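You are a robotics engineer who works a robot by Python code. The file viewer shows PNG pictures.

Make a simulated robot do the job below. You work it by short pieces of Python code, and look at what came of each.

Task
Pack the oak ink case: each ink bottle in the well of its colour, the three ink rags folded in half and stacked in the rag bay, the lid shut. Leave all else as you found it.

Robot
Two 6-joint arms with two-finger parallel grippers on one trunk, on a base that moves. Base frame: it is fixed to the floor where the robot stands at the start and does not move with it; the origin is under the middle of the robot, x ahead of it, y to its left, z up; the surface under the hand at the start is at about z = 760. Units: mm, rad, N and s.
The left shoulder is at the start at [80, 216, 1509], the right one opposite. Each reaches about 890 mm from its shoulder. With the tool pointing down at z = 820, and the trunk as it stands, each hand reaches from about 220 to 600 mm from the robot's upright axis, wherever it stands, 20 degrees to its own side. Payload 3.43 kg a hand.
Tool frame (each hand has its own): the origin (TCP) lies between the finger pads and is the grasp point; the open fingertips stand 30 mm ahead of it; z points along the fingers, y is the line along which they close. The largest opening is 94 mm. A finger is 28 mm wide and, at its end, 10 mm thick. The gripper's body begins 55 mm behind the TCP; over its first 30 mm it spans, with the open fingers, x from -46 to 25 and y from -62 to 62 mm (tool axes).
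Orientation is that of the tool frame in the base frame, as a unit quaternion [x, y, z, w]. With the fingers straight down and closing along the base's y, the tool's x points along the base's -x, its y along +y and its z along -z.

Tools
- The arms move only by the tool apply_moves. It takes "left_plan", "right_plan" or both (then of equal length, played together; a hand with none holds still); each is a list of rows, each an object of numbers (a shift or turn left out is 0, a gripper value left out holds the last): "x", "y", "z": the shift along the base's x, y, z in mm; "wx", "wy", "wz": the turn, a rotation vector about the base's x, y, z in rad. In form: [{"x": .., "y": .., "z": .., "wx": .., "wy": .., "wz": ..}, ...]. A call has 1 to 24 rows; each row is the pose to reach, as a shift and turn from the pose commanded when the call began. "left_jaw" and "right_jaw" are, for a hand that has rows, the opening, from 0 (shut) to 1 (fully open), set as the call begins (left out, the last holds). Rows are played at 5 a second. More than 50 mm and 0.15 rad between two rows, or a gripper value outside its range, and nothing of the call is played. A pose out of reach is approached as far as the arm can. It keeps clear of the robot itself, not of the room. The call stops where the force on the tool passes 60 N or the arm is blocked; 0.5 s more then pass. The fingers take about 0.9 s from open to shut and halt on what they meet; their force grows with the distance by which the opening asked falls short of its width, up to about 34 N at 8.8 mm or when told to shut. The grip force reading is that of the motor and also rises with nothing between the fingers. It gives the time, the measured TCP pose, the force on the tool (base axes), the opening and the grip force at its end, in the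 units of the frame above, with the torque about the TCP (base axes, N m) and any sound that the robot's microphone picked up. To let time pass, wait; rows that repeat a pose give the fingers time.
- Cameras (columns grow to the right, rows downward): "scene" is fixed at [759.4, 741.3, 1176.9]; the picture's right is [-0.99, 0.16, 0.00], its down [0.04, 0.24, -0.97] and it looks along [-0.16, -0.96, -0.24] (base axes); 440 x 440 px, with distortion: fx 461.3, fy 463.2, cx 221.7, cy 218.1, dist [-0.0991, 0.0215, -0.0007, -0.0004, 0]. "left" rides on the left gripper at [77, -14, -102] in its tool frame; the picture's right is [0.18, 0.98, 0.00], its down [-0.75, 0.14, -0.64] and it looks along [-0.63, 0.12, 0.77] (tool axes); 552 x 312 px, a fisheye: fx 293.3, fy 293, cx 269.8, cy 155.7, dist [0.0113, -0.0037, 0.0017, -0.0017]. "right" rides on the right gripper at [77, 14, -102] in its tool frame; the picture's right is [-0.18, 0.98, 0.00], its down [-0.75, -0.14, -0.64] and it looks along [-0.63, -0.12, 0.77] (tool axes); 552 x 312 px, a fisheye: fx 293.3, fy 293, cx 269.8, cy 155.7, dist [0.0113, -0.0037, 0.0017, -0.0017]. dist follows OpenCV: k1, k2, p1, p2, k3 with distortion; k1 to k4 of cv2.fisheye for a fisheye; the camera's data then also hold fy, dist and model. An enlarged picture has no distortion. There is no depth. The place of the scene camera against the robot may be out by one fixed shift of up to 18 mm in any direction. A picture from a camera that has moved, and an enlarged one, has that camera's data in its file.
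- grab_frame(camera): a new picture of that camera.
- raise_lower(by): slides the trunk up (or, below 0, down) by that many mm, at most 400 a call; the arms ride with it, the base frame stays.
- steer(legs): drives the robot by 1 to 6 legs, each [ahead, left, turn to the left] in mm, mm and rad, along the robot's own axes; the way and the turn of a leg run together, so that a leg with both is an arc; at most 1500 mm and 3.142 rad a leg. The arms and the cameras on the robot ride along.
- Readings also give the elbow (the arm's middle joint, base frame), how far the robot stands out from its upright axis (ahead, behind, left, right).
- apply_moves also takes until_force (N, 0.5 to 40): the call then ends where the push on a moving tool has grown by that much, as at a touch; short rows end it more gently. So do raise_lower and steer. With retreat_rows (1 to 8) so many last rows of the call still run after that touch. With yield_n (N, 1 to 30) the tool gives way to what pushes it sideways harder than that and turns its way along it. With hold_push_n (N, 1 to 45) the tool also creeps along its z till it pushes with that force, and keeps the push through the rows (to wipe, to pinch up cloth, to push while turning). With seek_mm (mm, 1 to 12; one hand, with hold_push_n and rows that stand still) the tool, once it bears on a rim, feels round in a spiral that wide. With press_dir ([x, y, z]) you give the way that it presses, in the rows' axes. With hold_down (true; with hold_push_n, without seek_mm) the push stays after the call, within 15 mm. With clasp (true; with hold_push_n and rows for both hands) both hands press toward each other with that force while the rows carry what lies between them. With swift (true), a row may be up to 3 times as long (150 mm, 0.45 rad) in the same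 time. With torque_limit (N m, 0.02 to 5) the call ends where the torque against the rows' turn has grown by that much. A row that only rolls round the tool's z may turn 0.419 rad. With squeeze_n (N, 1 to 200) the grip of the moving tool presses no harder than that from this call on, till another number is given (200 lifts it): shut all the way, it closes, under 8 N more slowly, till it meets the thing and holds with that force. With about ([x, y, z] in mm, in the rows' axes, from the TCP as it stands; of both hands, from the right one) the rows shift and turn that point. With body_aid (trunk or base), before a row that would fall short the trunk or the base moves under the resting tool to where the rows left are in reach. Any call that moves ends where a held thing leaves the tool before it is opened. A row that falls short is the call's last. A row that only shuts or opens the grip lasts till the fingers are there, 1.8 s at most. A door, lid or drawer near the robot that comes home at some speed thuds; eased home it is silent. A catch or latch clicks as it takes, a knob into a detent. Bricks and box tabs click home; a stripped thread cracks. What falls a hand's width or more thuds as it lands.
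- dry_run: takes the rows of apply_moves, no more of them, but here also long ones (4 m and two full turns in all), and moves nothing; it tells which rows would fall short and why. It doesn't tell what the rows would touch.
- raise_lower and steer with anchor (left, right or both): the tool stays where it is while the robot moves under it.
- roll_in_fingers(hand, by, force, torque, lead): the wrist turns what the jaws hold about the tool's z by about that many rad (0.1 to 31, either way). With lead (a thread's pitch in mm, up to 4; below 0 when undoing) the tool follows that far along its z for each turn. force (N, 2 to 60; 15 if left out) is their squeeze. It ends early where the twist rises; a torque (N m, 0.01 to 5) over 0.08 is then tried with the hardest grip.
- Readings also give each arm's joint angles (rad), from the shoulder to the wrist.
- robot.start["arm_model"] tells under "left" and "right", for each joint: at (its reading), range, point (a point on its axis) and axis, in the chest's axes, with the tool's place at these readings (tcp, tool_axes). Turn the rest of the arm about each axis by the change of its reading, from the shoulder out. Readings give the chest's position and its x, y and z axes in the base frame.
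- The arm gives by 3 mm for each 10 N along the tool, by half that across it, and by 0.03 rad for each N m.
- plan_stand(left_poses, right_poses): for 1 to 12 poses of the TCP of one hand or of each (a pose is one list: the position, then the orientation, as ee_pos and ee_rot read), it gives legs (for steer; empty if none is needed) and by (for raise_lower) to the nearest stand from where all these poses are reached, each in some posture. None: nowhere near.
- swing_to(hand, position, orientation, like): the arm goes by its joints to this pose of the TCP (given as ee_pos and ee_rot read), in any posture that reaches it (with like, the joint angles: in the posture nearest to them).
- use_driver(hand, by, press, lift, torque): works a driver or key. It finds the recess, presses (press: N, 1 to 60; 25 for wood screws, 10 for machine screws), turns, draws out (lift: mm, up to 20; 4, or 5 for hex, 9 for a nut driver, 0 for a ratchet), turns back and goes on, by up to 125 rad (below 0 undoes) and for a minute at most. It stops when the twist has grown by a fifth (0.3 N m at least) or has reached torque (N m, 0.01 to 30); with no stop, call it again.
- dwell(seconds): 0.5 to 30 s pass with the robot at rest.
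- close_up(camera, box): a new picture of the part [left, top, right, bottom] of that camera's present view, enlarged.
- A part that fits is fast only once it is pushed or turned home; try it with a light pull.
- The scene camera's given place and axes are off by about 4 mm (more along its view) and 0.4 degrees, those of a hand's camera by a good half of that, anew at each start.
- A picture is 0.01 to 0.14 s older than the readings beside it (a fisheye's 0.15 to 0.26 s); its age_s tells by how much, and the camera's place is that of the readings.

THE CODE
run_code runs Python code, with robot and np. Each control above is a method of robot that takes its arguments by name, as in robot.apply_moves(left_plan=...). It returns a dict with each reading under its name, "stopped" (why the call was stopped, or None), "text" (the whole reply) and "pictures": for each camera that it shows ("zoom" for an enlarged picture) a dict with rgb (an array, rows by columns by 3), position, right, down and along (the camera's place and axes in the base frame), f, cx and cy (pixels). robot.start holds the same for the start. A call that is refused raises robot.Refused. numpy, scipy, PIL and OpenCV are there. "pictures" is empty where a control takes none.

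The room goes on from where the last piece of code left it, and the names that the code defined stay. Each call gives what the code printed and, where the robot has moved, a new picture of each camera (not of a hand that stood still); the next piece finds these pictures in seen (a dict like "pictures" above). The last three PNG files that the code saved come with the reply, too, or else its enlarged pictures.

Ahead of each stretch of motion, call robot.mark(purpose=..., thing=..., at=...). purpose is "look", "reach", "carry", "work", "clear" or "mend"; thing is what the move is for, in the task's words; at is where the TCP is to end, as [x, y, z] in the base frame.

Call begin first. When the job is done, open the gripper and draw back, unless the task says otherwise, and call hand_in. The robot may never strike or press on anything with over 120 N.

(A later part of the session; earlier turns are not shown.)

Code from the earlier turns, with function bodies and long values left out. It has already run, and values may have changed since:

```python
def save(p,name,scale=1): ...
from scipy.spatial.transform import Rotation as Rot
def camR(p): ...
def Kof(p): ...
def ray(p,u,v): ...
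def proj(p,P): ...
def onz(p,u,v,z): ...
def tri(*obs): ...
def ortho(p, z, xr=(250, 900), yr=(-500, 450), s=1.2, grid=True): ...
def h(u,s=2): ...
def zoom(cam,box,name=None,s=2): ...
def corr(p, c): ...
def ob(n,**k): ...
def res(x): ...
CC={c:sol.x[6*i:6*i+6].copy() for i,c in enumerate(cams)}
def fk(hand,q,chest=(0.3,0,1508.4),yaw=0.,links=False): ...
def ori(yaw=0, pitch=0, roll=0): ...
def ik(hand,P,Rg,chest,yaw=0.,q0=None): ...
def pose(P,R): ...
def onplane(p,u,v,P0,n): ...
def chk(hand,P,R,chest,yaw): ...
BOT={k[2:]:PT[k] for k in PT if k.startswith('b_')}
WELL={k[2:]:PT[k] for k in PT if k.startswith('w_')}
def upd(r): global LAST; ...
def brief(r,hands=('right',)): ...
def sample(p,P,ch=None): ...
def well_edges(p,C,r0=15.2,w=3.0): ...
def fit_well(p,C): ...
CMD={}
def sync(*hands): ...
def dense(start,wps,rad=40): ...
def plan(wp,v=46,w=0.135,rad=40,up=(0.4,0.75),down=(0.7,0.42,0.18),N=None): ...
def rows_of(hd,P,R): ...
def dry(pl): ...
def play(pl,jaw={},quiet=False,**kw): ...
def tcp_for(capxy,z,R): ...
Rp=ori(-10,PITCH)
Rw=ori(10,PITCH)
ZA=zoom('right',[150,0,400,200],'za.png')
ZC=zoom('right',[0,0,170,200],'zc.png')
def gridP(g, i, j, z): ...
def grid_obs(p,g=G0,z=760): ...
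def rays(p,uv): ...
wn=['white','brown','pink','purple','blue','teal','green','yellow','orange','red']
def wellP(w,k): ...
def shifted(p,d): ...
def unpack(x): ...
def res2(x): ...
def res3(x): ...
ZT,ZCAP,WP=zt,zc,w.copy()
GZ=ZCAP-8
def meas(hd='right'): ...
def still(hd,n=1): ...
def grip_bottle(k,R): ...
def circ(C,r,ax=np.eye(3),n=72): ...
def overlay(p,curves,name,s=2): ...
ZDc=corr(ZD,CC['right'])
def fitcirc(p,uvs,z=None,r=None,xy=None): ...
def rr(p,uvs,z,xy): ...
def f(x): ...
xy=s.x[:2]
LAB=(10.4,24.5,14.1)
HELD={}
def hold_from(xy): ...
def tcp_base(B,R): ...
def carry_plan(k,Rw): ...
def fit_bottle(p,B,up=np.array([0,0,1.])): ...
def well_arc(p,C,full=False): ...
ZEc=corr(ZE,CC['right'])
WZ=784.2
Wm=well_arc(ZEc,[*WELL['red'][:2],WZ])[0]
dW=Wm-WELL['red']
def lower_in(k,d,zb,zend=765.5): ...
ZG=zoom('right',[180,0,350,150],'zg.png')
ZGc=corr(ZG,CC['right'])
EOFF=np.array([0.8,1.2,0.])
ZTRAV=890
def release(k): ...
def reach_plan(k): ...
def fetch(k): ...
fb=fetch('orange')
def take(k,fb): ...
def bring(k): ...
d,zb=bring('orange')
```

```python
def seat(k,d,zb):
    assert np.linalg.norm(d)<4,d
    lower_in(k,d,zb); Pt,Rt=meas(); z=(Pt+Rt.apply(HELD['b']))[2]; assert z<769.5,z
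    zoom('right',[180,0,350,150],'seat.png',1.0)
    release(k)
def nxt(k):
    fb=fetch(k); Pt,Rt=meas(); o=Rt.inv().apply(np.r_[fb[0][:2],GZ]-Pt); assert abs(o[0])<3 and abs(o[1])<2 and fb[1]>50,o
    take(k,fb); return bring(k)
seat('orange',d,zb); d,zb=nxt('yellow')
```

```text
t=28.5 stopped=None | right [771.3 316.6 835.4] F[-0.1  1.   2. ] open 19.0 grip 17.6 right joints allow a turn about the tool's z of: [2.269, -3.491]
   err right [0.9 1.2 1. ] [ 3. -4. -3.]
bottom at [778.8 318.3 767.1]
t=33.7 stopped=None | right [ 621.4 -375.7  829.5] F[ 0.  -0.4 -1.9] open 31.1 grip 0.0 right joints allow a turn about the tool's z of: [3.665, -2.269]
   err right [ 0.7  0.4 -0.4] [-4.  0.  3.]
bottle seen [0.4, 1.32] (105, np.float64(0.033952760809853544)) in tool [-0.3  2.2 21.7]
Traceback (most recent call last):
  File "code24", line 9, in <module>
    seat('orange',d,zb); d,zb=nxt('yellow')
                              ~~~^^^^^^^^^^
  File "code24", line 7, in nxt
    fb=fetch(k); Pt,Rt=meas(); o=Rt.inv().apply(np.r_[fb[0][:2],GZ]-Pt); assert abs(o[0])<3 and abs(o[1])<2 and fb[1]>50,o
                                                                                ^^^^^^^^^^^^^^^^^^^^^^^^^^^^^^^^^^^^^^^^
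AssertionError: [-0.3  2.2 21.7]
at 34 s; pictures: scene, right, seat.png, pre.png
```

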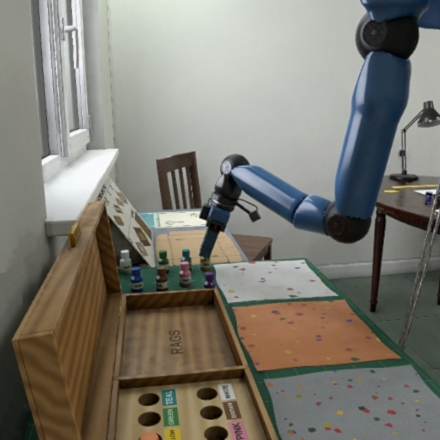

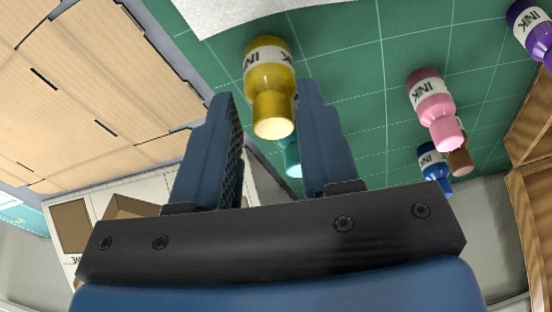

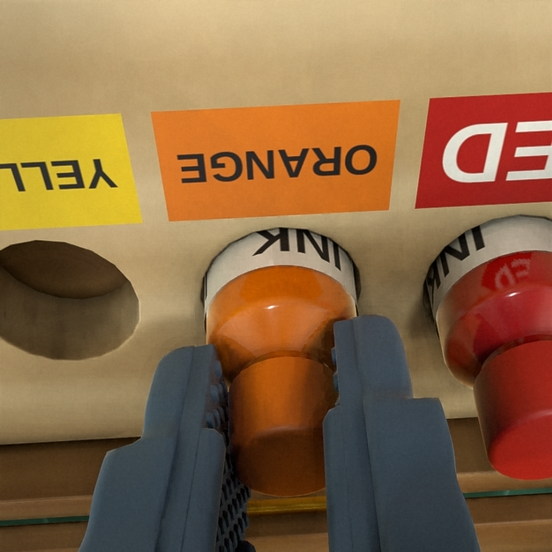

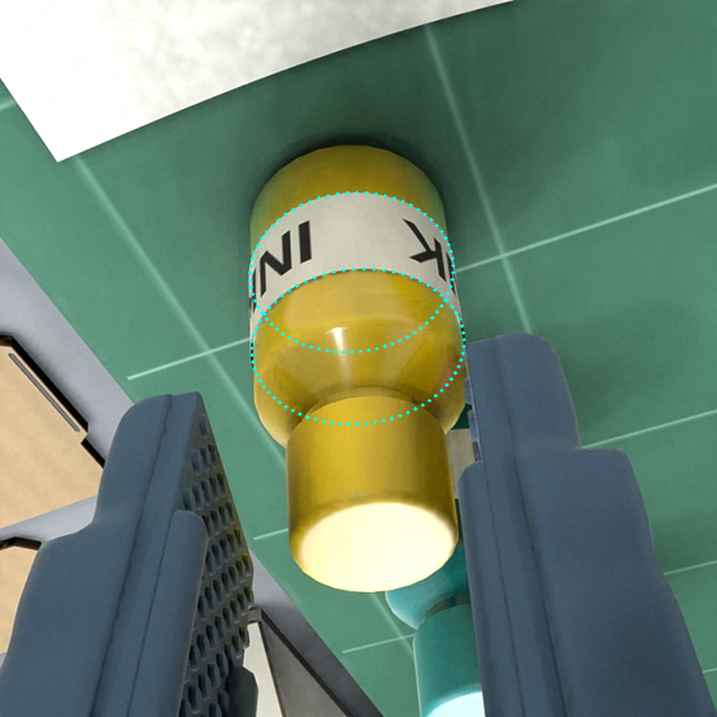

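```python
def take(k,fb):
    Pt,Rt=meas(); o=Rt.inv().apply(np.r_[fb[0][:2],GZ]-Pt); assert abs(o[0])<3 and abs(o[1])<4 and fb[1]>50,o
    if abs(o[1])>1.0:
        P=CMD['right'][0]+Rt.apply([0,o[1],0]); pl={'right':(np.array([P]*4),Rot.concatenate([CMD['right'][1]]*4))}
    else: pl=still('right')
    r=play(pl,jaw={'right':0},squeeze_n=20,quiet=True); print('grip',r['time'],r['right_opening'],r['right_grasp_force']); assert 17<r['right_opening']<22 and r['right_grasp_force']>10
    p=corr(zoom('right',[190,10,350,170]),CC['right']); f2=fit_bottle(p,fb[0]); hold_from(f2[0][:2]); print('held',HELD['b'],f2[1:])
def nxt(k):
    take(k,fetch(k)); return bring(k)
for k in ('green','teal'): BOT[k]=BOT[k]+[0.3,1.2,0]
for k in wn: WELL[k]=WELL[k]+[0,-0.7,0]
take('yellow',(BOT['yellow']*[1,1,0]+[0.4,1.32,ZT],105)); d,zb=bring('yellow')
```

```text
grip 34.7 19.0 13.1
held [16.4 -0.2 67.6] (104, np.float64(0.043907636442584774))
t=39.3 stopped=None | right [770.8 274.7 860.9] F[-0.6  1.1 -1.2] open 18.9 grip 20.3 right joints allow a turn about the tool's z of: [2.443, -3.491]
   err right [ 0.9  0.8 -0.4] [1. 4. 1.]
bottle [0.02, 0.26, 0.0] (104, np.float64(0.043853152202602)) well [0.44, 0.32, 0.0] (27, np.float64(0.029822119200010988)) corr [0.58, 0.32] z 791.7825599308899
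at 39 s; pictures: scene, right, hov.png
```

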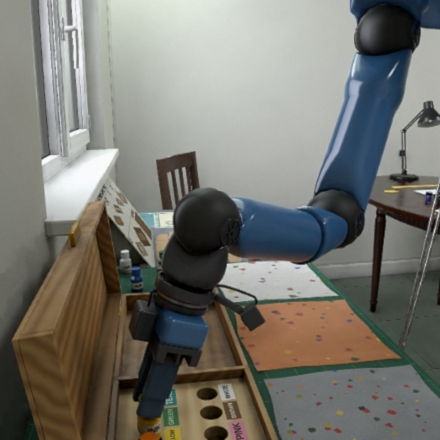

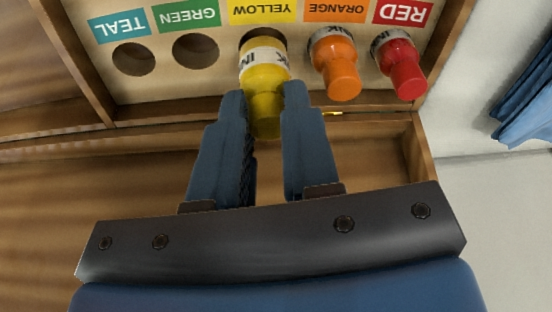

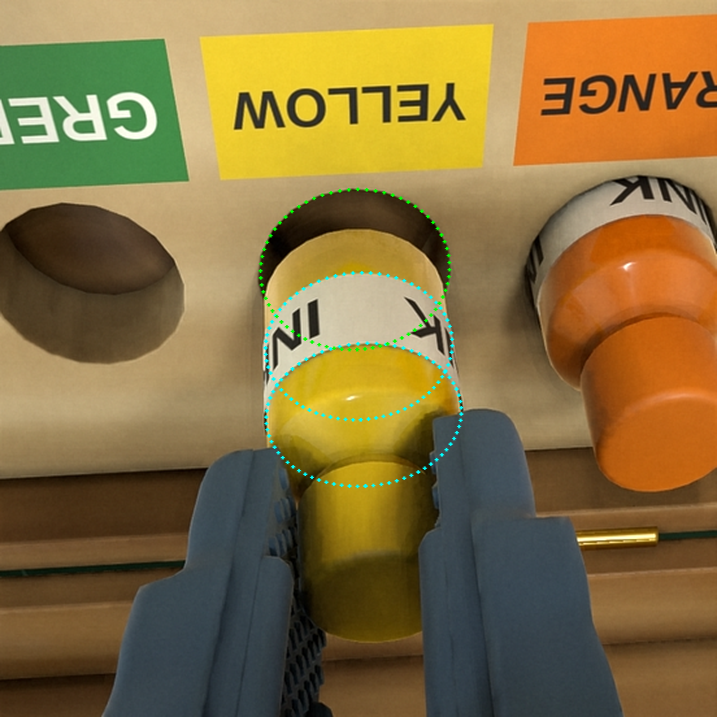

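```python
seat('yellow',d,zb); d,zb=nxt('green')
```

```text
t=40.9 stopped=None | right [771.4 275.4 836.1] F[0.3 0.3 0.6] open 18.9 grip 20.2 right joints allow a turn about the tool's z of: [2.443, -3.491]
   err right [0.9 1.2 1.1] [2. 0. 1.]
bottom at [779.  276.7 767. ]
t=45.8 stopped=None | right [ 731.1 -372.5  829. ] F[ 0.5 -1.9 -0.1] open 30.9 grip 0.0 right joints allow a turn about the tool's z of: [3.491, -2.443]
   err right [ 0.5  0.6 -0.9] [2. 2. 0.]
bottle seen [0.59, -0.22] (61, np.float64(0.5402773557788407)) in tool [-1.1  0.5 21.4]
grip 47.0 19.0 17.6
held [16.7  0.2 66.9] (106, np.float64(0.08850196774702024))
t=51.2 stopped=None | right [771.3 232.3 860.3] F[ 1.2  0.6 -0.2] open 19.0 grip 17.5 right joints allow a turn about the tool's z of: [2.443, -3.316]
   err right [ 0.5  1.2 -0.5] [ 2.  4. -3.]
bottle [-0.13, 0.04, 0.0] (106, np.float64(0.08840834854227442)) well [-2.69, -0.29, 0.0] (28, np.float64(0.06159753946802926)) corr [-2.02, -0.42] z 791.7199357542607
at 51 s; pictures: scene, right, seat.png, pre.png, hov.png
```

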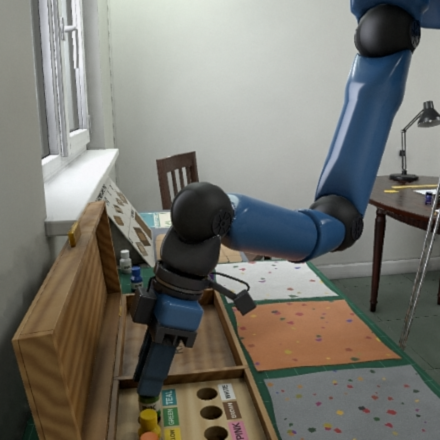

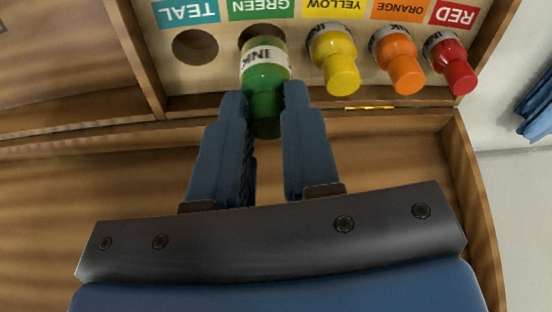

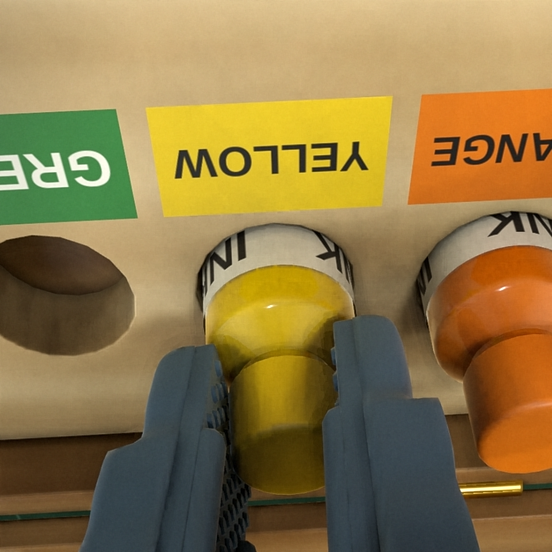

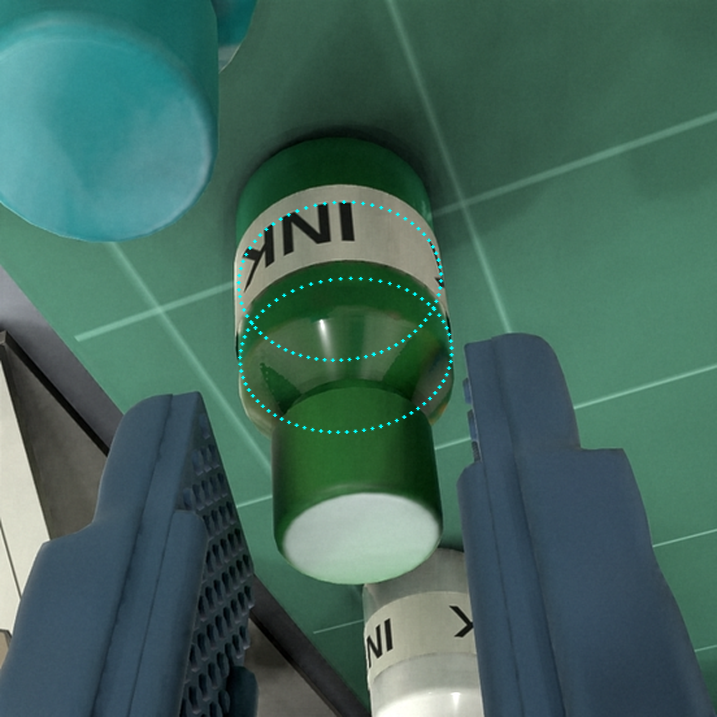

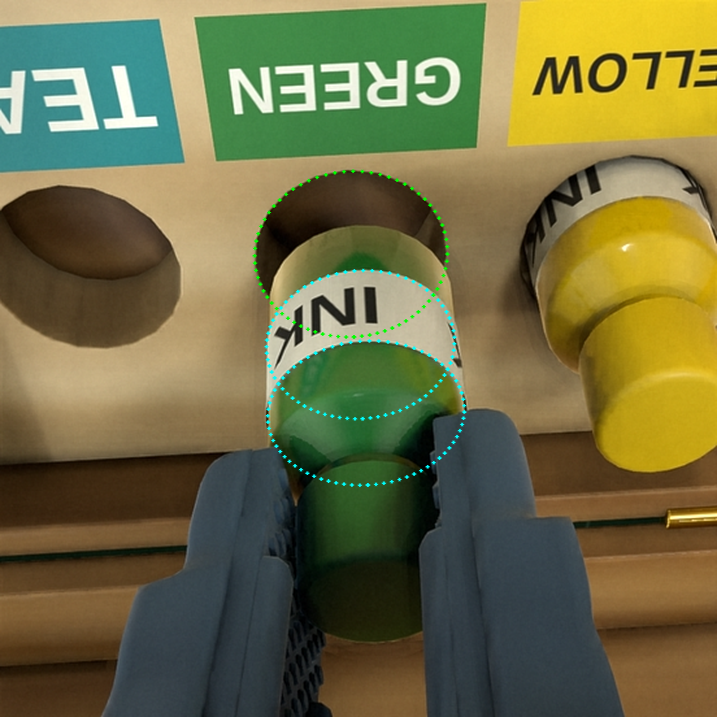

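```python
def measure_well(k):
    z=zoom('right',[180,0,350,150]); p=corr(z,CC['right']); Pt,Rt=meas(); Bp=Pt+Rt.apply(HELD['b']); up=Rt.apply(HELD['up'])
    fb=fit_bottle(p,Bp,up); wa=well_arc(p,WELL[k]); d=wa[0][:2]-fb[0][:2]
    print('age',z['age_s'],'bottle',np.round(fb[0]-Bp,2).tolist(),fb[1:],'well',np.round(wa[0]-WELL[k],2).tolist(),wa[1:],'corr',np.round(d,2).tolist(),'z',Bp[2])
    overlay(p,[(circ(fb[0]+up*z,LAB[2]),(0,255,255)) for z in LAB[:2]]+[(circ(wa[0],15.1),(0,255,0))],'hov.png',1.3)
    return d,Bp[2]
measure_well('green')
r=upd(robot.dwell(seconds=0.5)); brief(r)
d,zb=measure_well('green')
```

```text
age 0.195 bottle [-0.13, 0.05, 0.0] (106, np.float64(0.09001156398841559)) well [-2.68, -0.31, 0.0] (28, np.float64(0.0878664759433887)) corr [-2.01, -0.44] z 791.7199357542607
t=51.7 stopped=None | right [771.4 231.9 860.4] F[ 1.3  1.1 -0.2] open 19.0 grip 17.8
age 0.204 bottle [-0.15, 0.02, 0.0] (106, np.float64(0.09659147132965806)) well [-0.06, -0.03, 0.0] (27, np.float64(0.04044150340942565)) corr [0.52, 0.26] z 791.8199357542608
at 52 s; pictures: scene, hov.png
```

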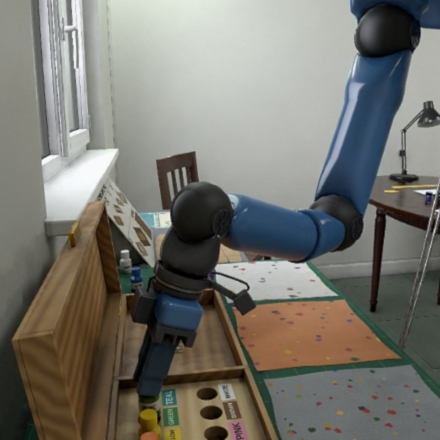

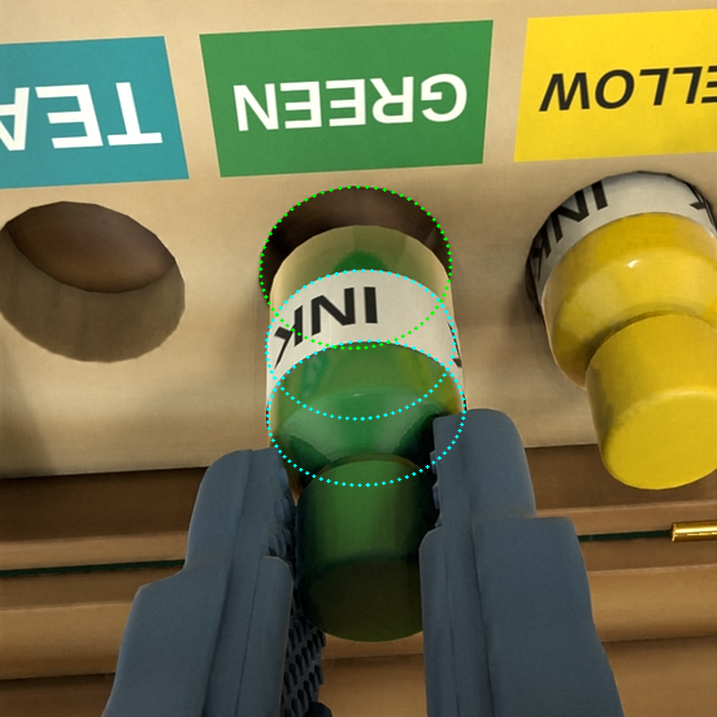

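```python
plan.__defaults__=(46,0.135,40,(0.4,0.75),(0.7,0.4,0.16,0.03),None)
def bring(k):
    pl=carry_plan(k,Rw); P=pl['right'][0]; P-=np.outer(np.linspace(0,1,len(P)),EOFF-[0.4,0,0])
    t=robot.dry_run(right_plan=rows_of('right',*pl['right']))['text']; assert 'every row' in t,t
    robot.mark(purpose='carry',thing=k+' ink bottle',at=P[-1].tolist())
    r=play(pl); assert not r['stopped']
    d,zb=measure_well(k)
    if abs(d[0])>1.4:
        upd(robot.dwell(seconds=0.5)); d,zb=measure_well(k)
    return d,zb
seat('green',d,zb); d,zb=nxt('teal')
```

```text
t=53.4 stopped=None | right [771.8 232.9 835.6] F[-0.7 -0.4  3. ] open 19.0 grip 17.5 right joints allow a turn about the tool's z of: [2.443, -3.316]
   err right [0.5 1.5 1.2] [ 2.  2. -3.]
bottom at [778.7 234.5 767. ]
t=58.4 stopped=None | right [ 672.1 -372.9  829.1] F[-1.3 -2.1 -0.9] open 31.1 grip 0.1 right joints allow a turn about the tool's z of: [3.491, -2.269]
   err right [ 0.6  0.8 -0.8] [-6.  0.  1.]
bottle seen [-1.16, 0.46] (105, np.float64(0.040014547646160636)) in tool [ 0.8  0.8 20.9]
grip 59.6 19.0 18.1
held [16.4  0.1 67.3] (106, np.float64(0.052637210083513075))
t=63.8 stopped=None | right [771.9 190.2 860.5] F[-0.5 -2.6 -2.1] open 19.0 grip 18.1 right joints allow a turn about the tool's z of: [2.618, -3.316]
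   err right [ 1.   1.5 -0.6] [-3. -0.  2.]
age 0.195 bottle [-0.31, 0.1, 0.0] (105, np.float64(0.057771958240291355)) well [-0.45, -0.22, 0.0] (28, np.float64(0.03591952111557006)) corr [-0.71, -0.47] z 791.626107394654
at 64 s; pictures: scene, right, seat.png, pre.png, hov.png
```

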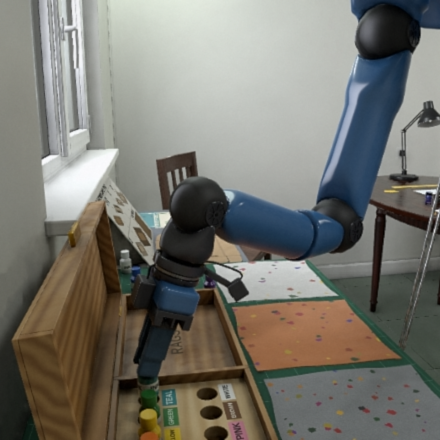

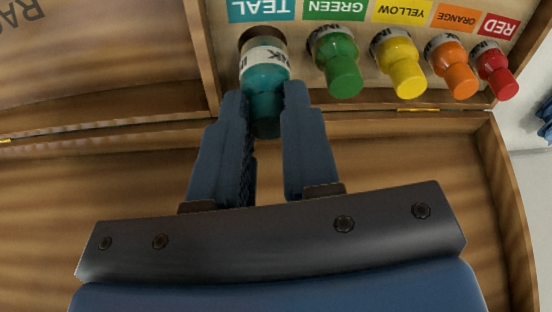

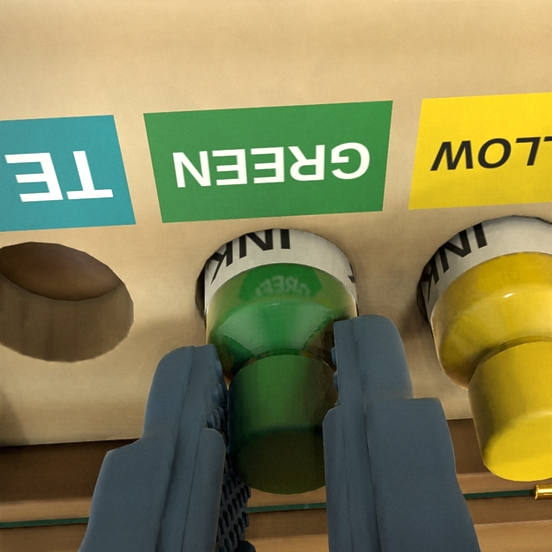

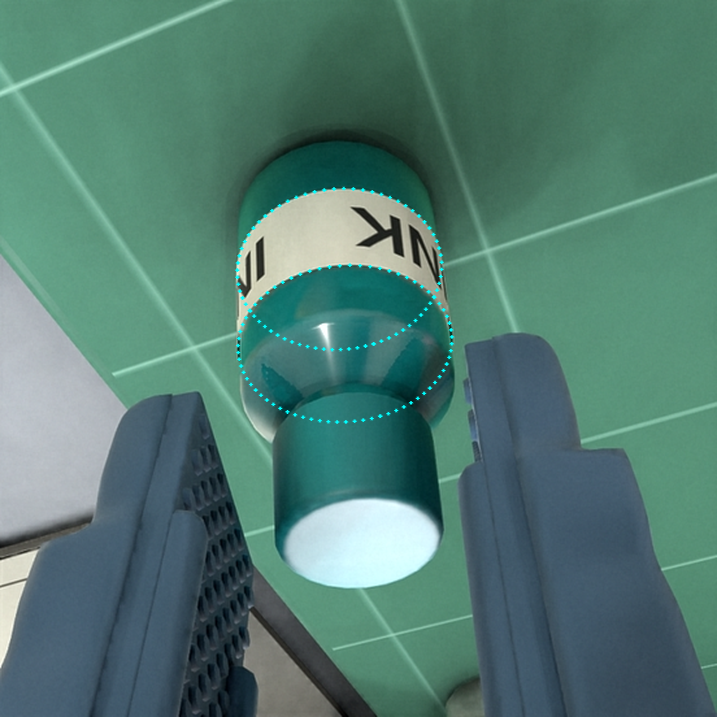

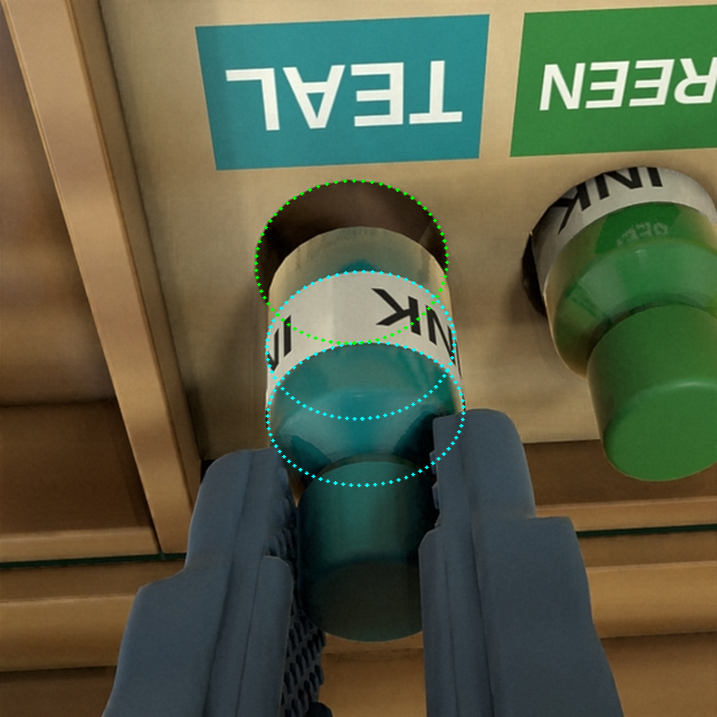

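```python
seat('teal',d+[0.3,0],zb); d,zb=nxt('blue')
```

```text
t=65.4 stopped=None | right [771.7 189.4 835.9] F[0.5 1.1 2.4] open 19.0 grip 18.2 right joints allow a turn about the tool's z of: [2.618, -3.316]
   err right [1.2 1.2 1. ] [-2. -2.  2.]
bottom at [779.4 190.7 767. ]
t=69.5 stopped=None | right [ 797.2 -257.3  829.1] F[-0.5  0.3  0.1] open 30.9 grip 0.0 right joints allow a turn about the tool's z of: [3.142, -2.793]
   err right [ 1.   1.  -0.8] [ 2. -0.  0.]
bottle seen [-0.23, 0.16] (106, np.float64(0.04209660909908308)) in tool [ 0.1  0.2 21.1]
grip 70.9 19.0 19.7
held [16.6 -0.2 66.8] (106, np.float64(0.04712042323447463))
t=75.3 stopped=None | right [689.5 359.2 860.1] F[1.5 1.5 1.1] open 19.0 grip 20.0 right joints allow a turn about the tool's z of: [2.269, -3.665]
   err right [ 1.2  0.9 -0.6] [-4.  6. -2.]
age 0.198 bottle [-0.34, 0.0, 0.0] (106, np.float64(0.045017146246103756)) well [-0.7, -0.76, 0.0] (28, np.float64(0.03072478865122985)) corr [-0.74, -0.16] z 791.5725859347115
at 75 s; pictures: scene, right, seat.png, pre.png, hov.png
```

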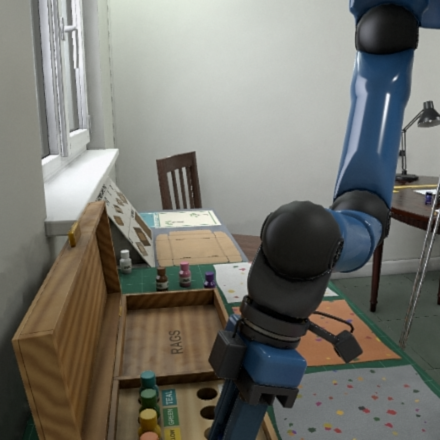

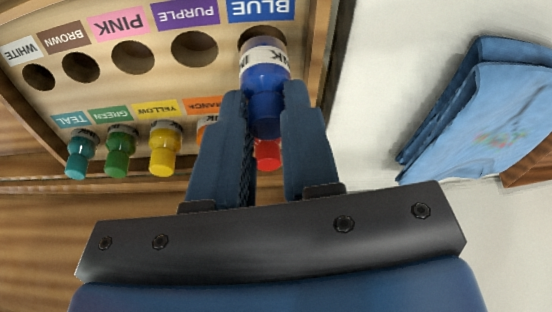

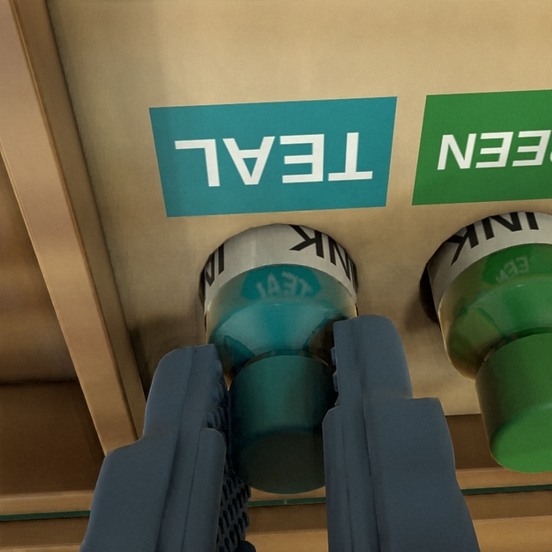

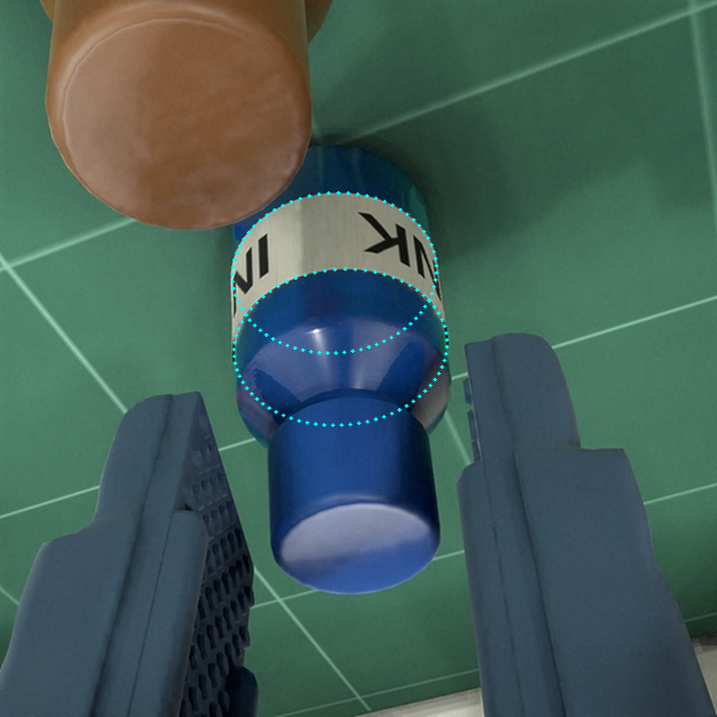

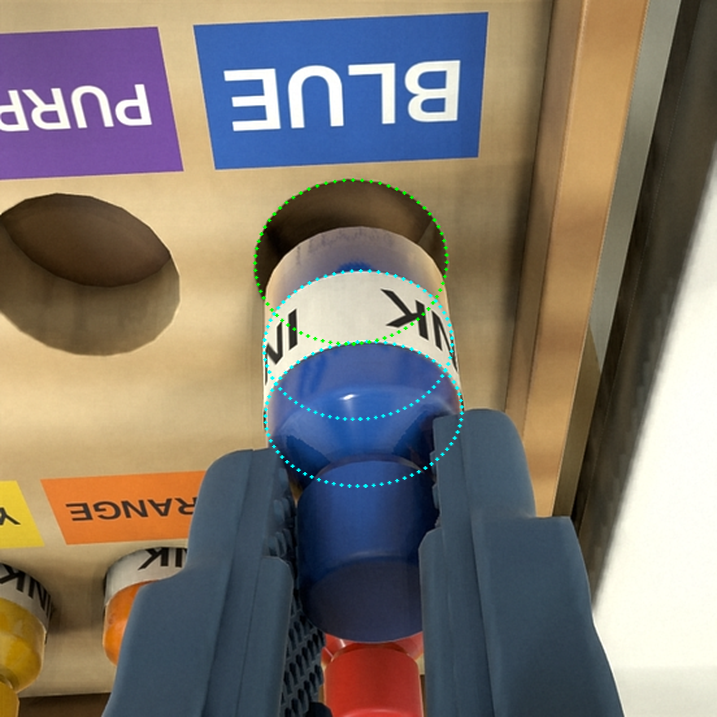

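```python
seat('blue',d,zb); d,zb=nxt('purple')
```

```text
t=76.9 stopped=None | right [688.6 359.  835.5] F[-0.7 -1.5  1.9] open 19.0 grip 20.1 right joints allow a turn about the tool's z of: [2.094, -3.665]
   err right [1.  0.9 0.9] [-6.  1. -3.]
bottom at [695.7 359.6 767. ]
t=81.8 stopped=None | right [ 634.2 -197.2  829.8] F[-3.8 -1.  -1.3] open 30.9 grip 0.0 right joints allow a turn about the tool's z of: [3.142, -2.618]
   err right [ 1.   1.3 -0.1] [-4.  2.  1.]
bottle seen [0.15, 0.51] (106, np.float64(0.05113507888423996)) in tool [ 0.   0.5 21.9]
grip 83.0 19.0 17.7
held [16.3  0.1 66.8] (106, np.float64(0.05698897473947806))
t=86.9 stopped=None | right [689.5 316.9 860.6] F[-1.1  0.8 -0.6] open 19.0 grip 18.3 right joints allow a turn about the tool's z of: [2.269, -3.665]
   err right [1.1 1.4 0. ] [ 0. -0. -2.]
age 0.184 bottle [-0.16, 0.1, 0.0] (104, np.float64(0.052117824796654055)) well [-0.72, 0.17, 0.0] (28, np.float64(0.07272102454955309)) corr [-1.28, -0.17] z 792.2427856673636
at 87 s; pictures: scene, right, seat.png, pre.png, hov.png
```

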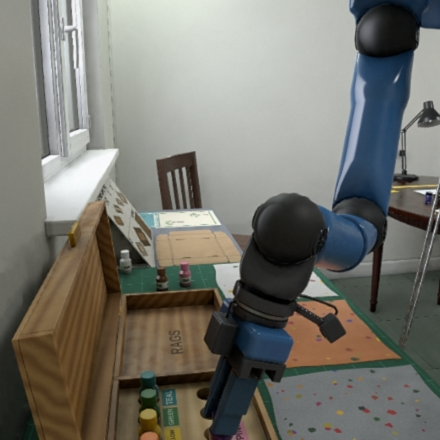

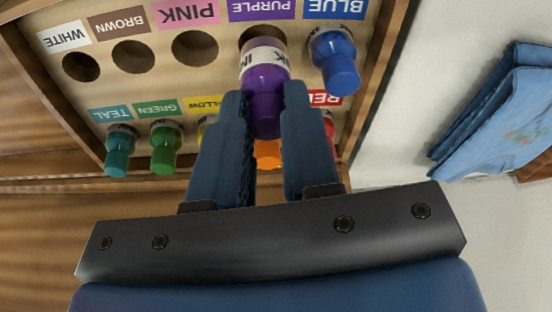

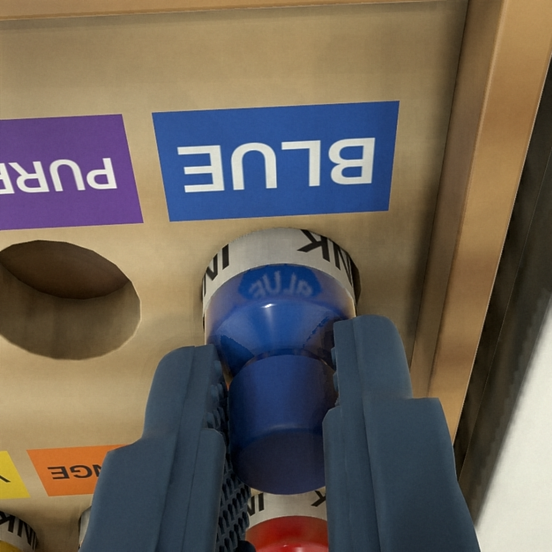

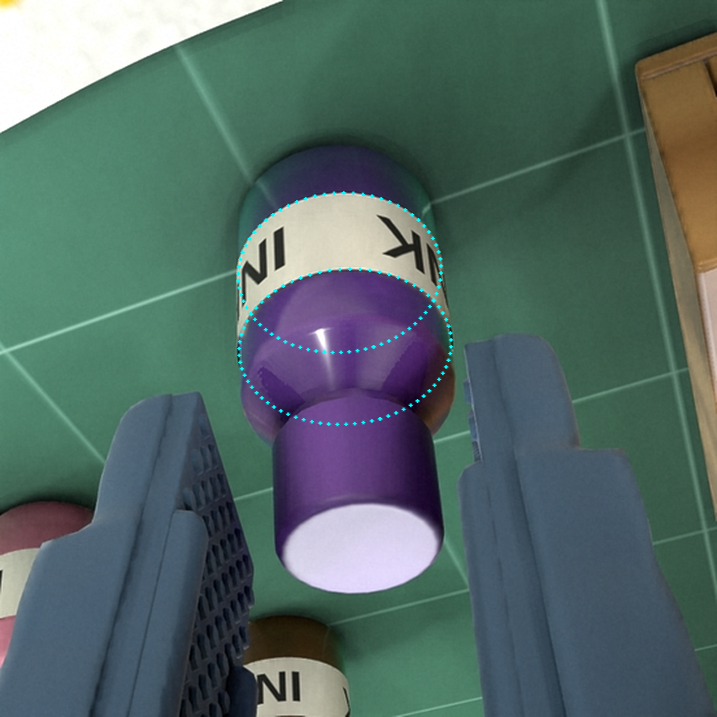

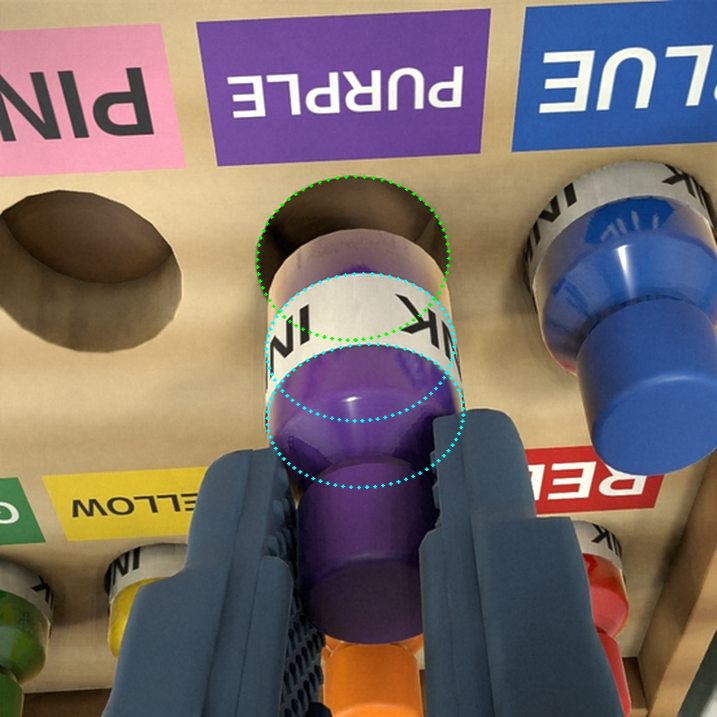

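```python
for k in wn[:5]: WELL[k]=WELL[k]+[-0.5,0,0]
seat('purple',d+[0.2,0],zb); d,zb=nxt('pink')
```

```text
t=89.0 stopped=stopped in row 6 (right hand): the force on the tool changed by as much as was asked; the commanded pose now lies on the row's line, as far along as the tool got | right [688.6 316.3 835.6] F[-0.2 -0.8 -0.8] open 19.0 grip 17.3 right joints allow a turn about the tool's z of: [2.269, -3.665] stopped in row 6 (right hand): the force on the tool changed by as much as was asked; the commanded pose now lies on the row's line, as far along as the tool got
   err right [1.3 1.  1.8] [ 0. -0. -2.]
bottom at [696.  317.7 767.2]
t=93.6 stopped=None | right [ 682.3 -276.1  829.3] F[-0.4 -2.   1.3] open 31.1 grip 0.1 right joints allow a turn about the tool's z of: [3.316, -2.618]
   err right [-0.5  0.1 -0.6] [-2. -2.  1.]
bottle seen [-0.94, 1.0] (105, np.float64(0.04891541389396181)) in tool [-0.1  2.2 21.4]
grip 94.6 19.0 17.7
held [15.5  0.1 67.1] (104, np.float64(0.04838071382214437))
t=98.7 stopped=None | right [687.4 272.5 860. ] F[-2.6 -2.5  1.4] open 19.0 grip 16.8 right joints allow a turn about the tool's z of: [2.269, -3.491]
   err right [ 0.1 -0.4 -0.6] [1. 0. 3.]
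age 0.186 bottle [-0.29, 0.13, 0.0] (103, np.float64(0.04960486719079782)) well [-0.3, -0.64, 0.0] (27, np.float64(0.03137486522704158)) corr [0.31, 0.71] z 791.6121182133738
at 99 s; pictures: scene, right, seat.png, pre.png, hov.png
```

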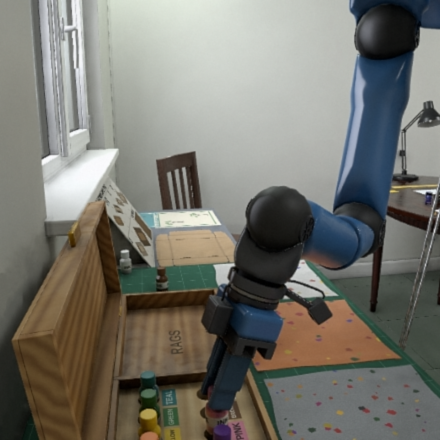

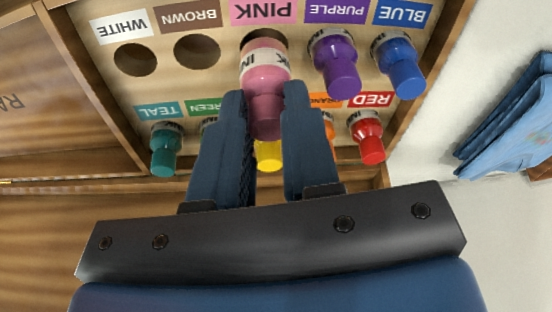

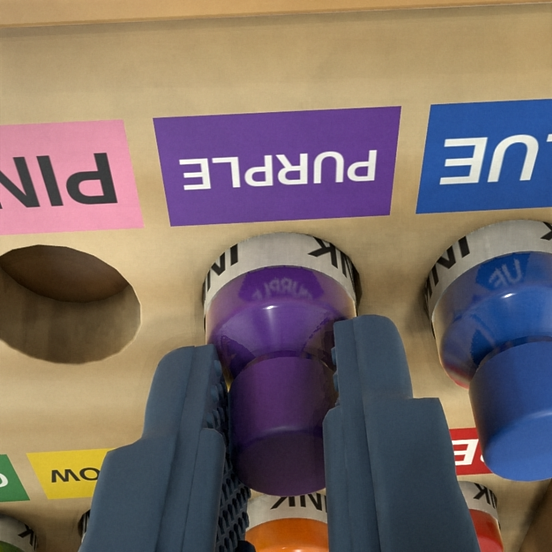

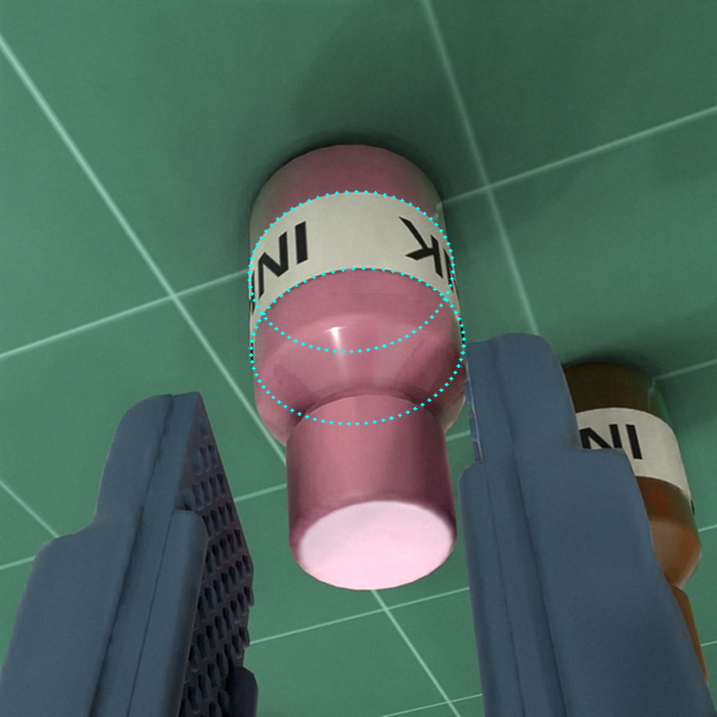

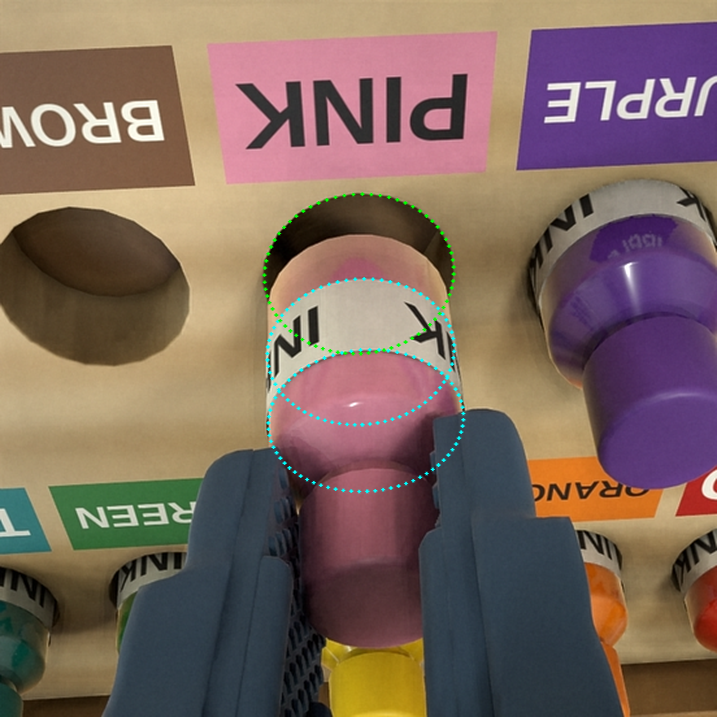

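```python
EOFF=np.array([0.,0.,0.])
seat('pink',d,zb); d,zb=nxt('brown')
```

```text
t=100.3 stopped=None | right [687.5 273.9 835.4] F[1.2 1.7 0.1] open 19.0 grip 17.2 right joints allow a turn about the tool's z of: [2.269, -3.491]
   err right [-0.1  0.3  0.9] [ 2. -4.  3.]
bottom at [696.  275.6 767. ]
t=104.8 stopped=None | right [ 739.1 -250.7  829.4] F[ 1.7  0.9 -4.2] open 30.9 grip 0.1 right joints allow a turn about the tool's z of: [3.142, -2.618]
   err right [-0.3 -0.1 -0.5] [-0. -2.  2.]
bottle seen [-0.97, 0.81] (105, np.float64(0.03963283304870657)) in tool [ 0.6  0.8 21.3]
grip 105.7 19.0 18.6
held [16.5 -0.1 66.9] (106, np.float64(0.0620080055976473))
t=109.4 stopped=None | right [688.7 232.3 860.2] F[ 2.2  0.2 -2. ] open 19.0 grip 18.3 right joints allow a turn about the tool's z of: [2.443, -3.491]
   err right [-0.7  0.3 -0.5] [ 1. -4.  5.]
age 0.192 bottle [-0.17, 0.19, -0.0] (105, np.float64(0.07548974114565432)) well [-0.32, -0.05, 0.0] (27, np.float64(0.02978610583034147)) corr [-0.16, -0.62] z 791.746180731079
at 109 s; pictures: scene, right, seat.png, pre.png, hov.png
```

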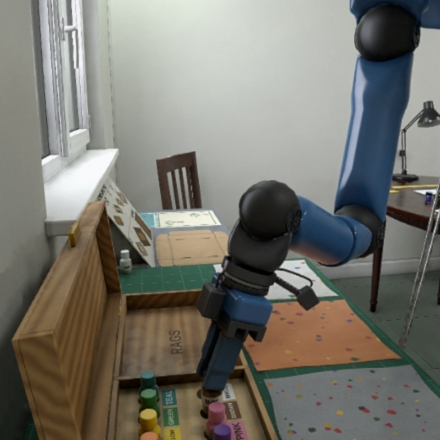

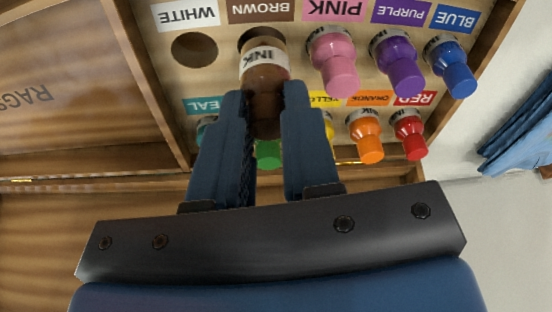

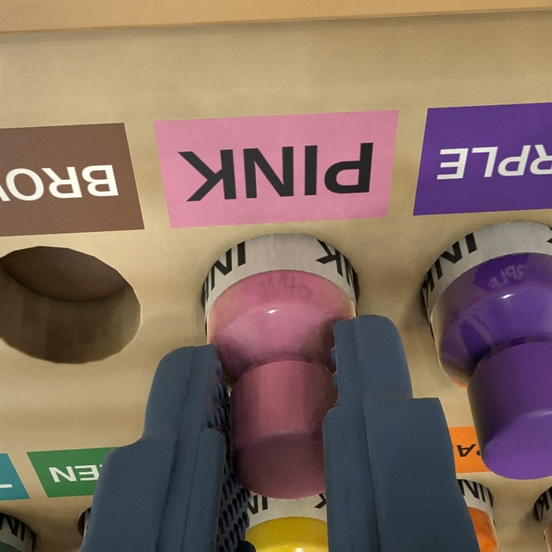

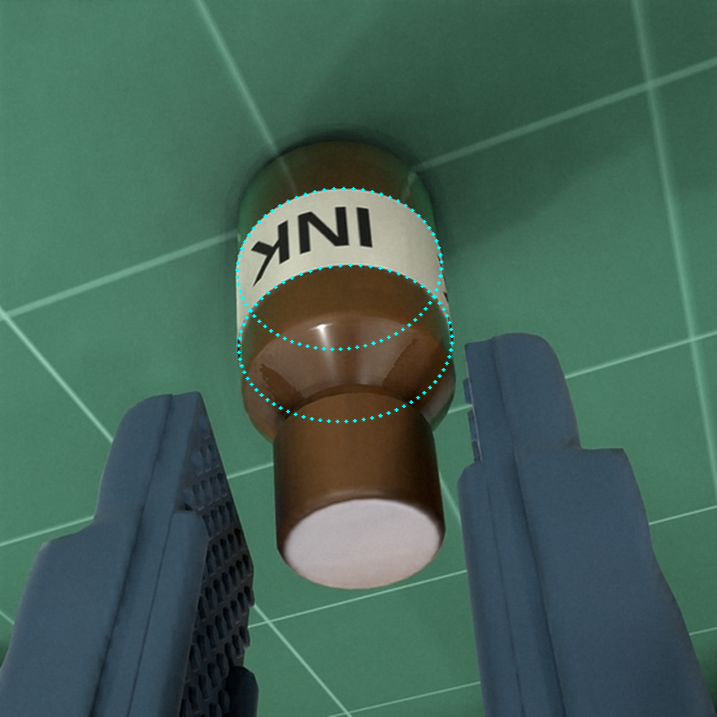

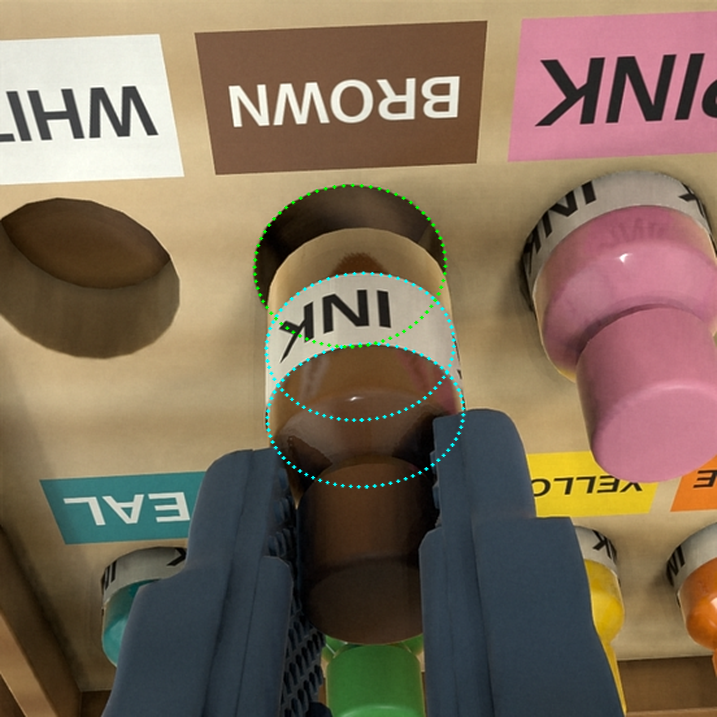

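```python
A0=np.array([762.2,-871.9,736.2]); nn=np.cross(np.array([908.8,-866.5,944.1])-A0,[0,1,0]); nn/=np.linalg.norm(nn)
E=[onplane(corr(ZC,CC['right']),h(u),h(v),A0,nn) for u,v in ((697,712),(770,900),(830,1100))]+[onplane(corr(ZA,CC['right']),h(u),h(v),A0,nn) for u,v in ((2,680),(52,866))]
print(np.array(E))
T=tcp_for(BOT['white'],GZ,Rp); cs=np.array([T+Rp.apply([x,y,z]) for x in (-46,25) for y in (-62,62) for z in (-55,-85)]); dist=abs((cs-A0)@nn); print(np.c_[cs,dist])
assert dist.min()>8
seat('brown',d,zb); fb=fetch('white')
```

```text
[[ 761.1 -454.3  734.7]
 [ 797.8 -448.1  786.7]
 [ 836.8 -448.5  842. ]
 [ 867.4 -446.8  885.4]
 [ 909.4 -448.3  944.9]]
[[ 840.5 -452.5  897.3   28.9]
 [ 830.3 -450.7  925.5   53.4]
 [ 862.  -330.4  897.3   11.3]
 [ 851.9 -328.6  925.5   35.8]
 [ 774.7 -440.9  873.    68.6]
 [ 764.6 -439.1  901.2   93.1]
 [ 796.3 -318.8  873.    51. ]
 [ 786.2 -317.   901.2   75.5]]
t=111.1 stopped=None | right [688.6 231.6 835.4] F[2.1 0.1 2.2] open 19.0 grip 18.0 right joints allow a turn about the tool's z of: [2.443, -3.491]
   err right [-0.6  0.2  1. ] [-0. -6.  2.]
bottom at [696.3 232.8 767. ]
t=116.2 stopped=None | right [ 826.4 -387.4  829.3] F[ 0.2  1.1 -2.2] open 31.1 grip 0.1 right joints allow a turn about the tool's z of: [3.316, -2.443]
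   err right [-0.8 -0.2 -0.6] [4. 4. 2.]
bottle seen [-0.38, 0.47] (105, np.float64(0.036731513399081095)) in tool [-0.5  0.6 21.6]
at 116 s; pictures: scene, right, seat.png, pre.png
```

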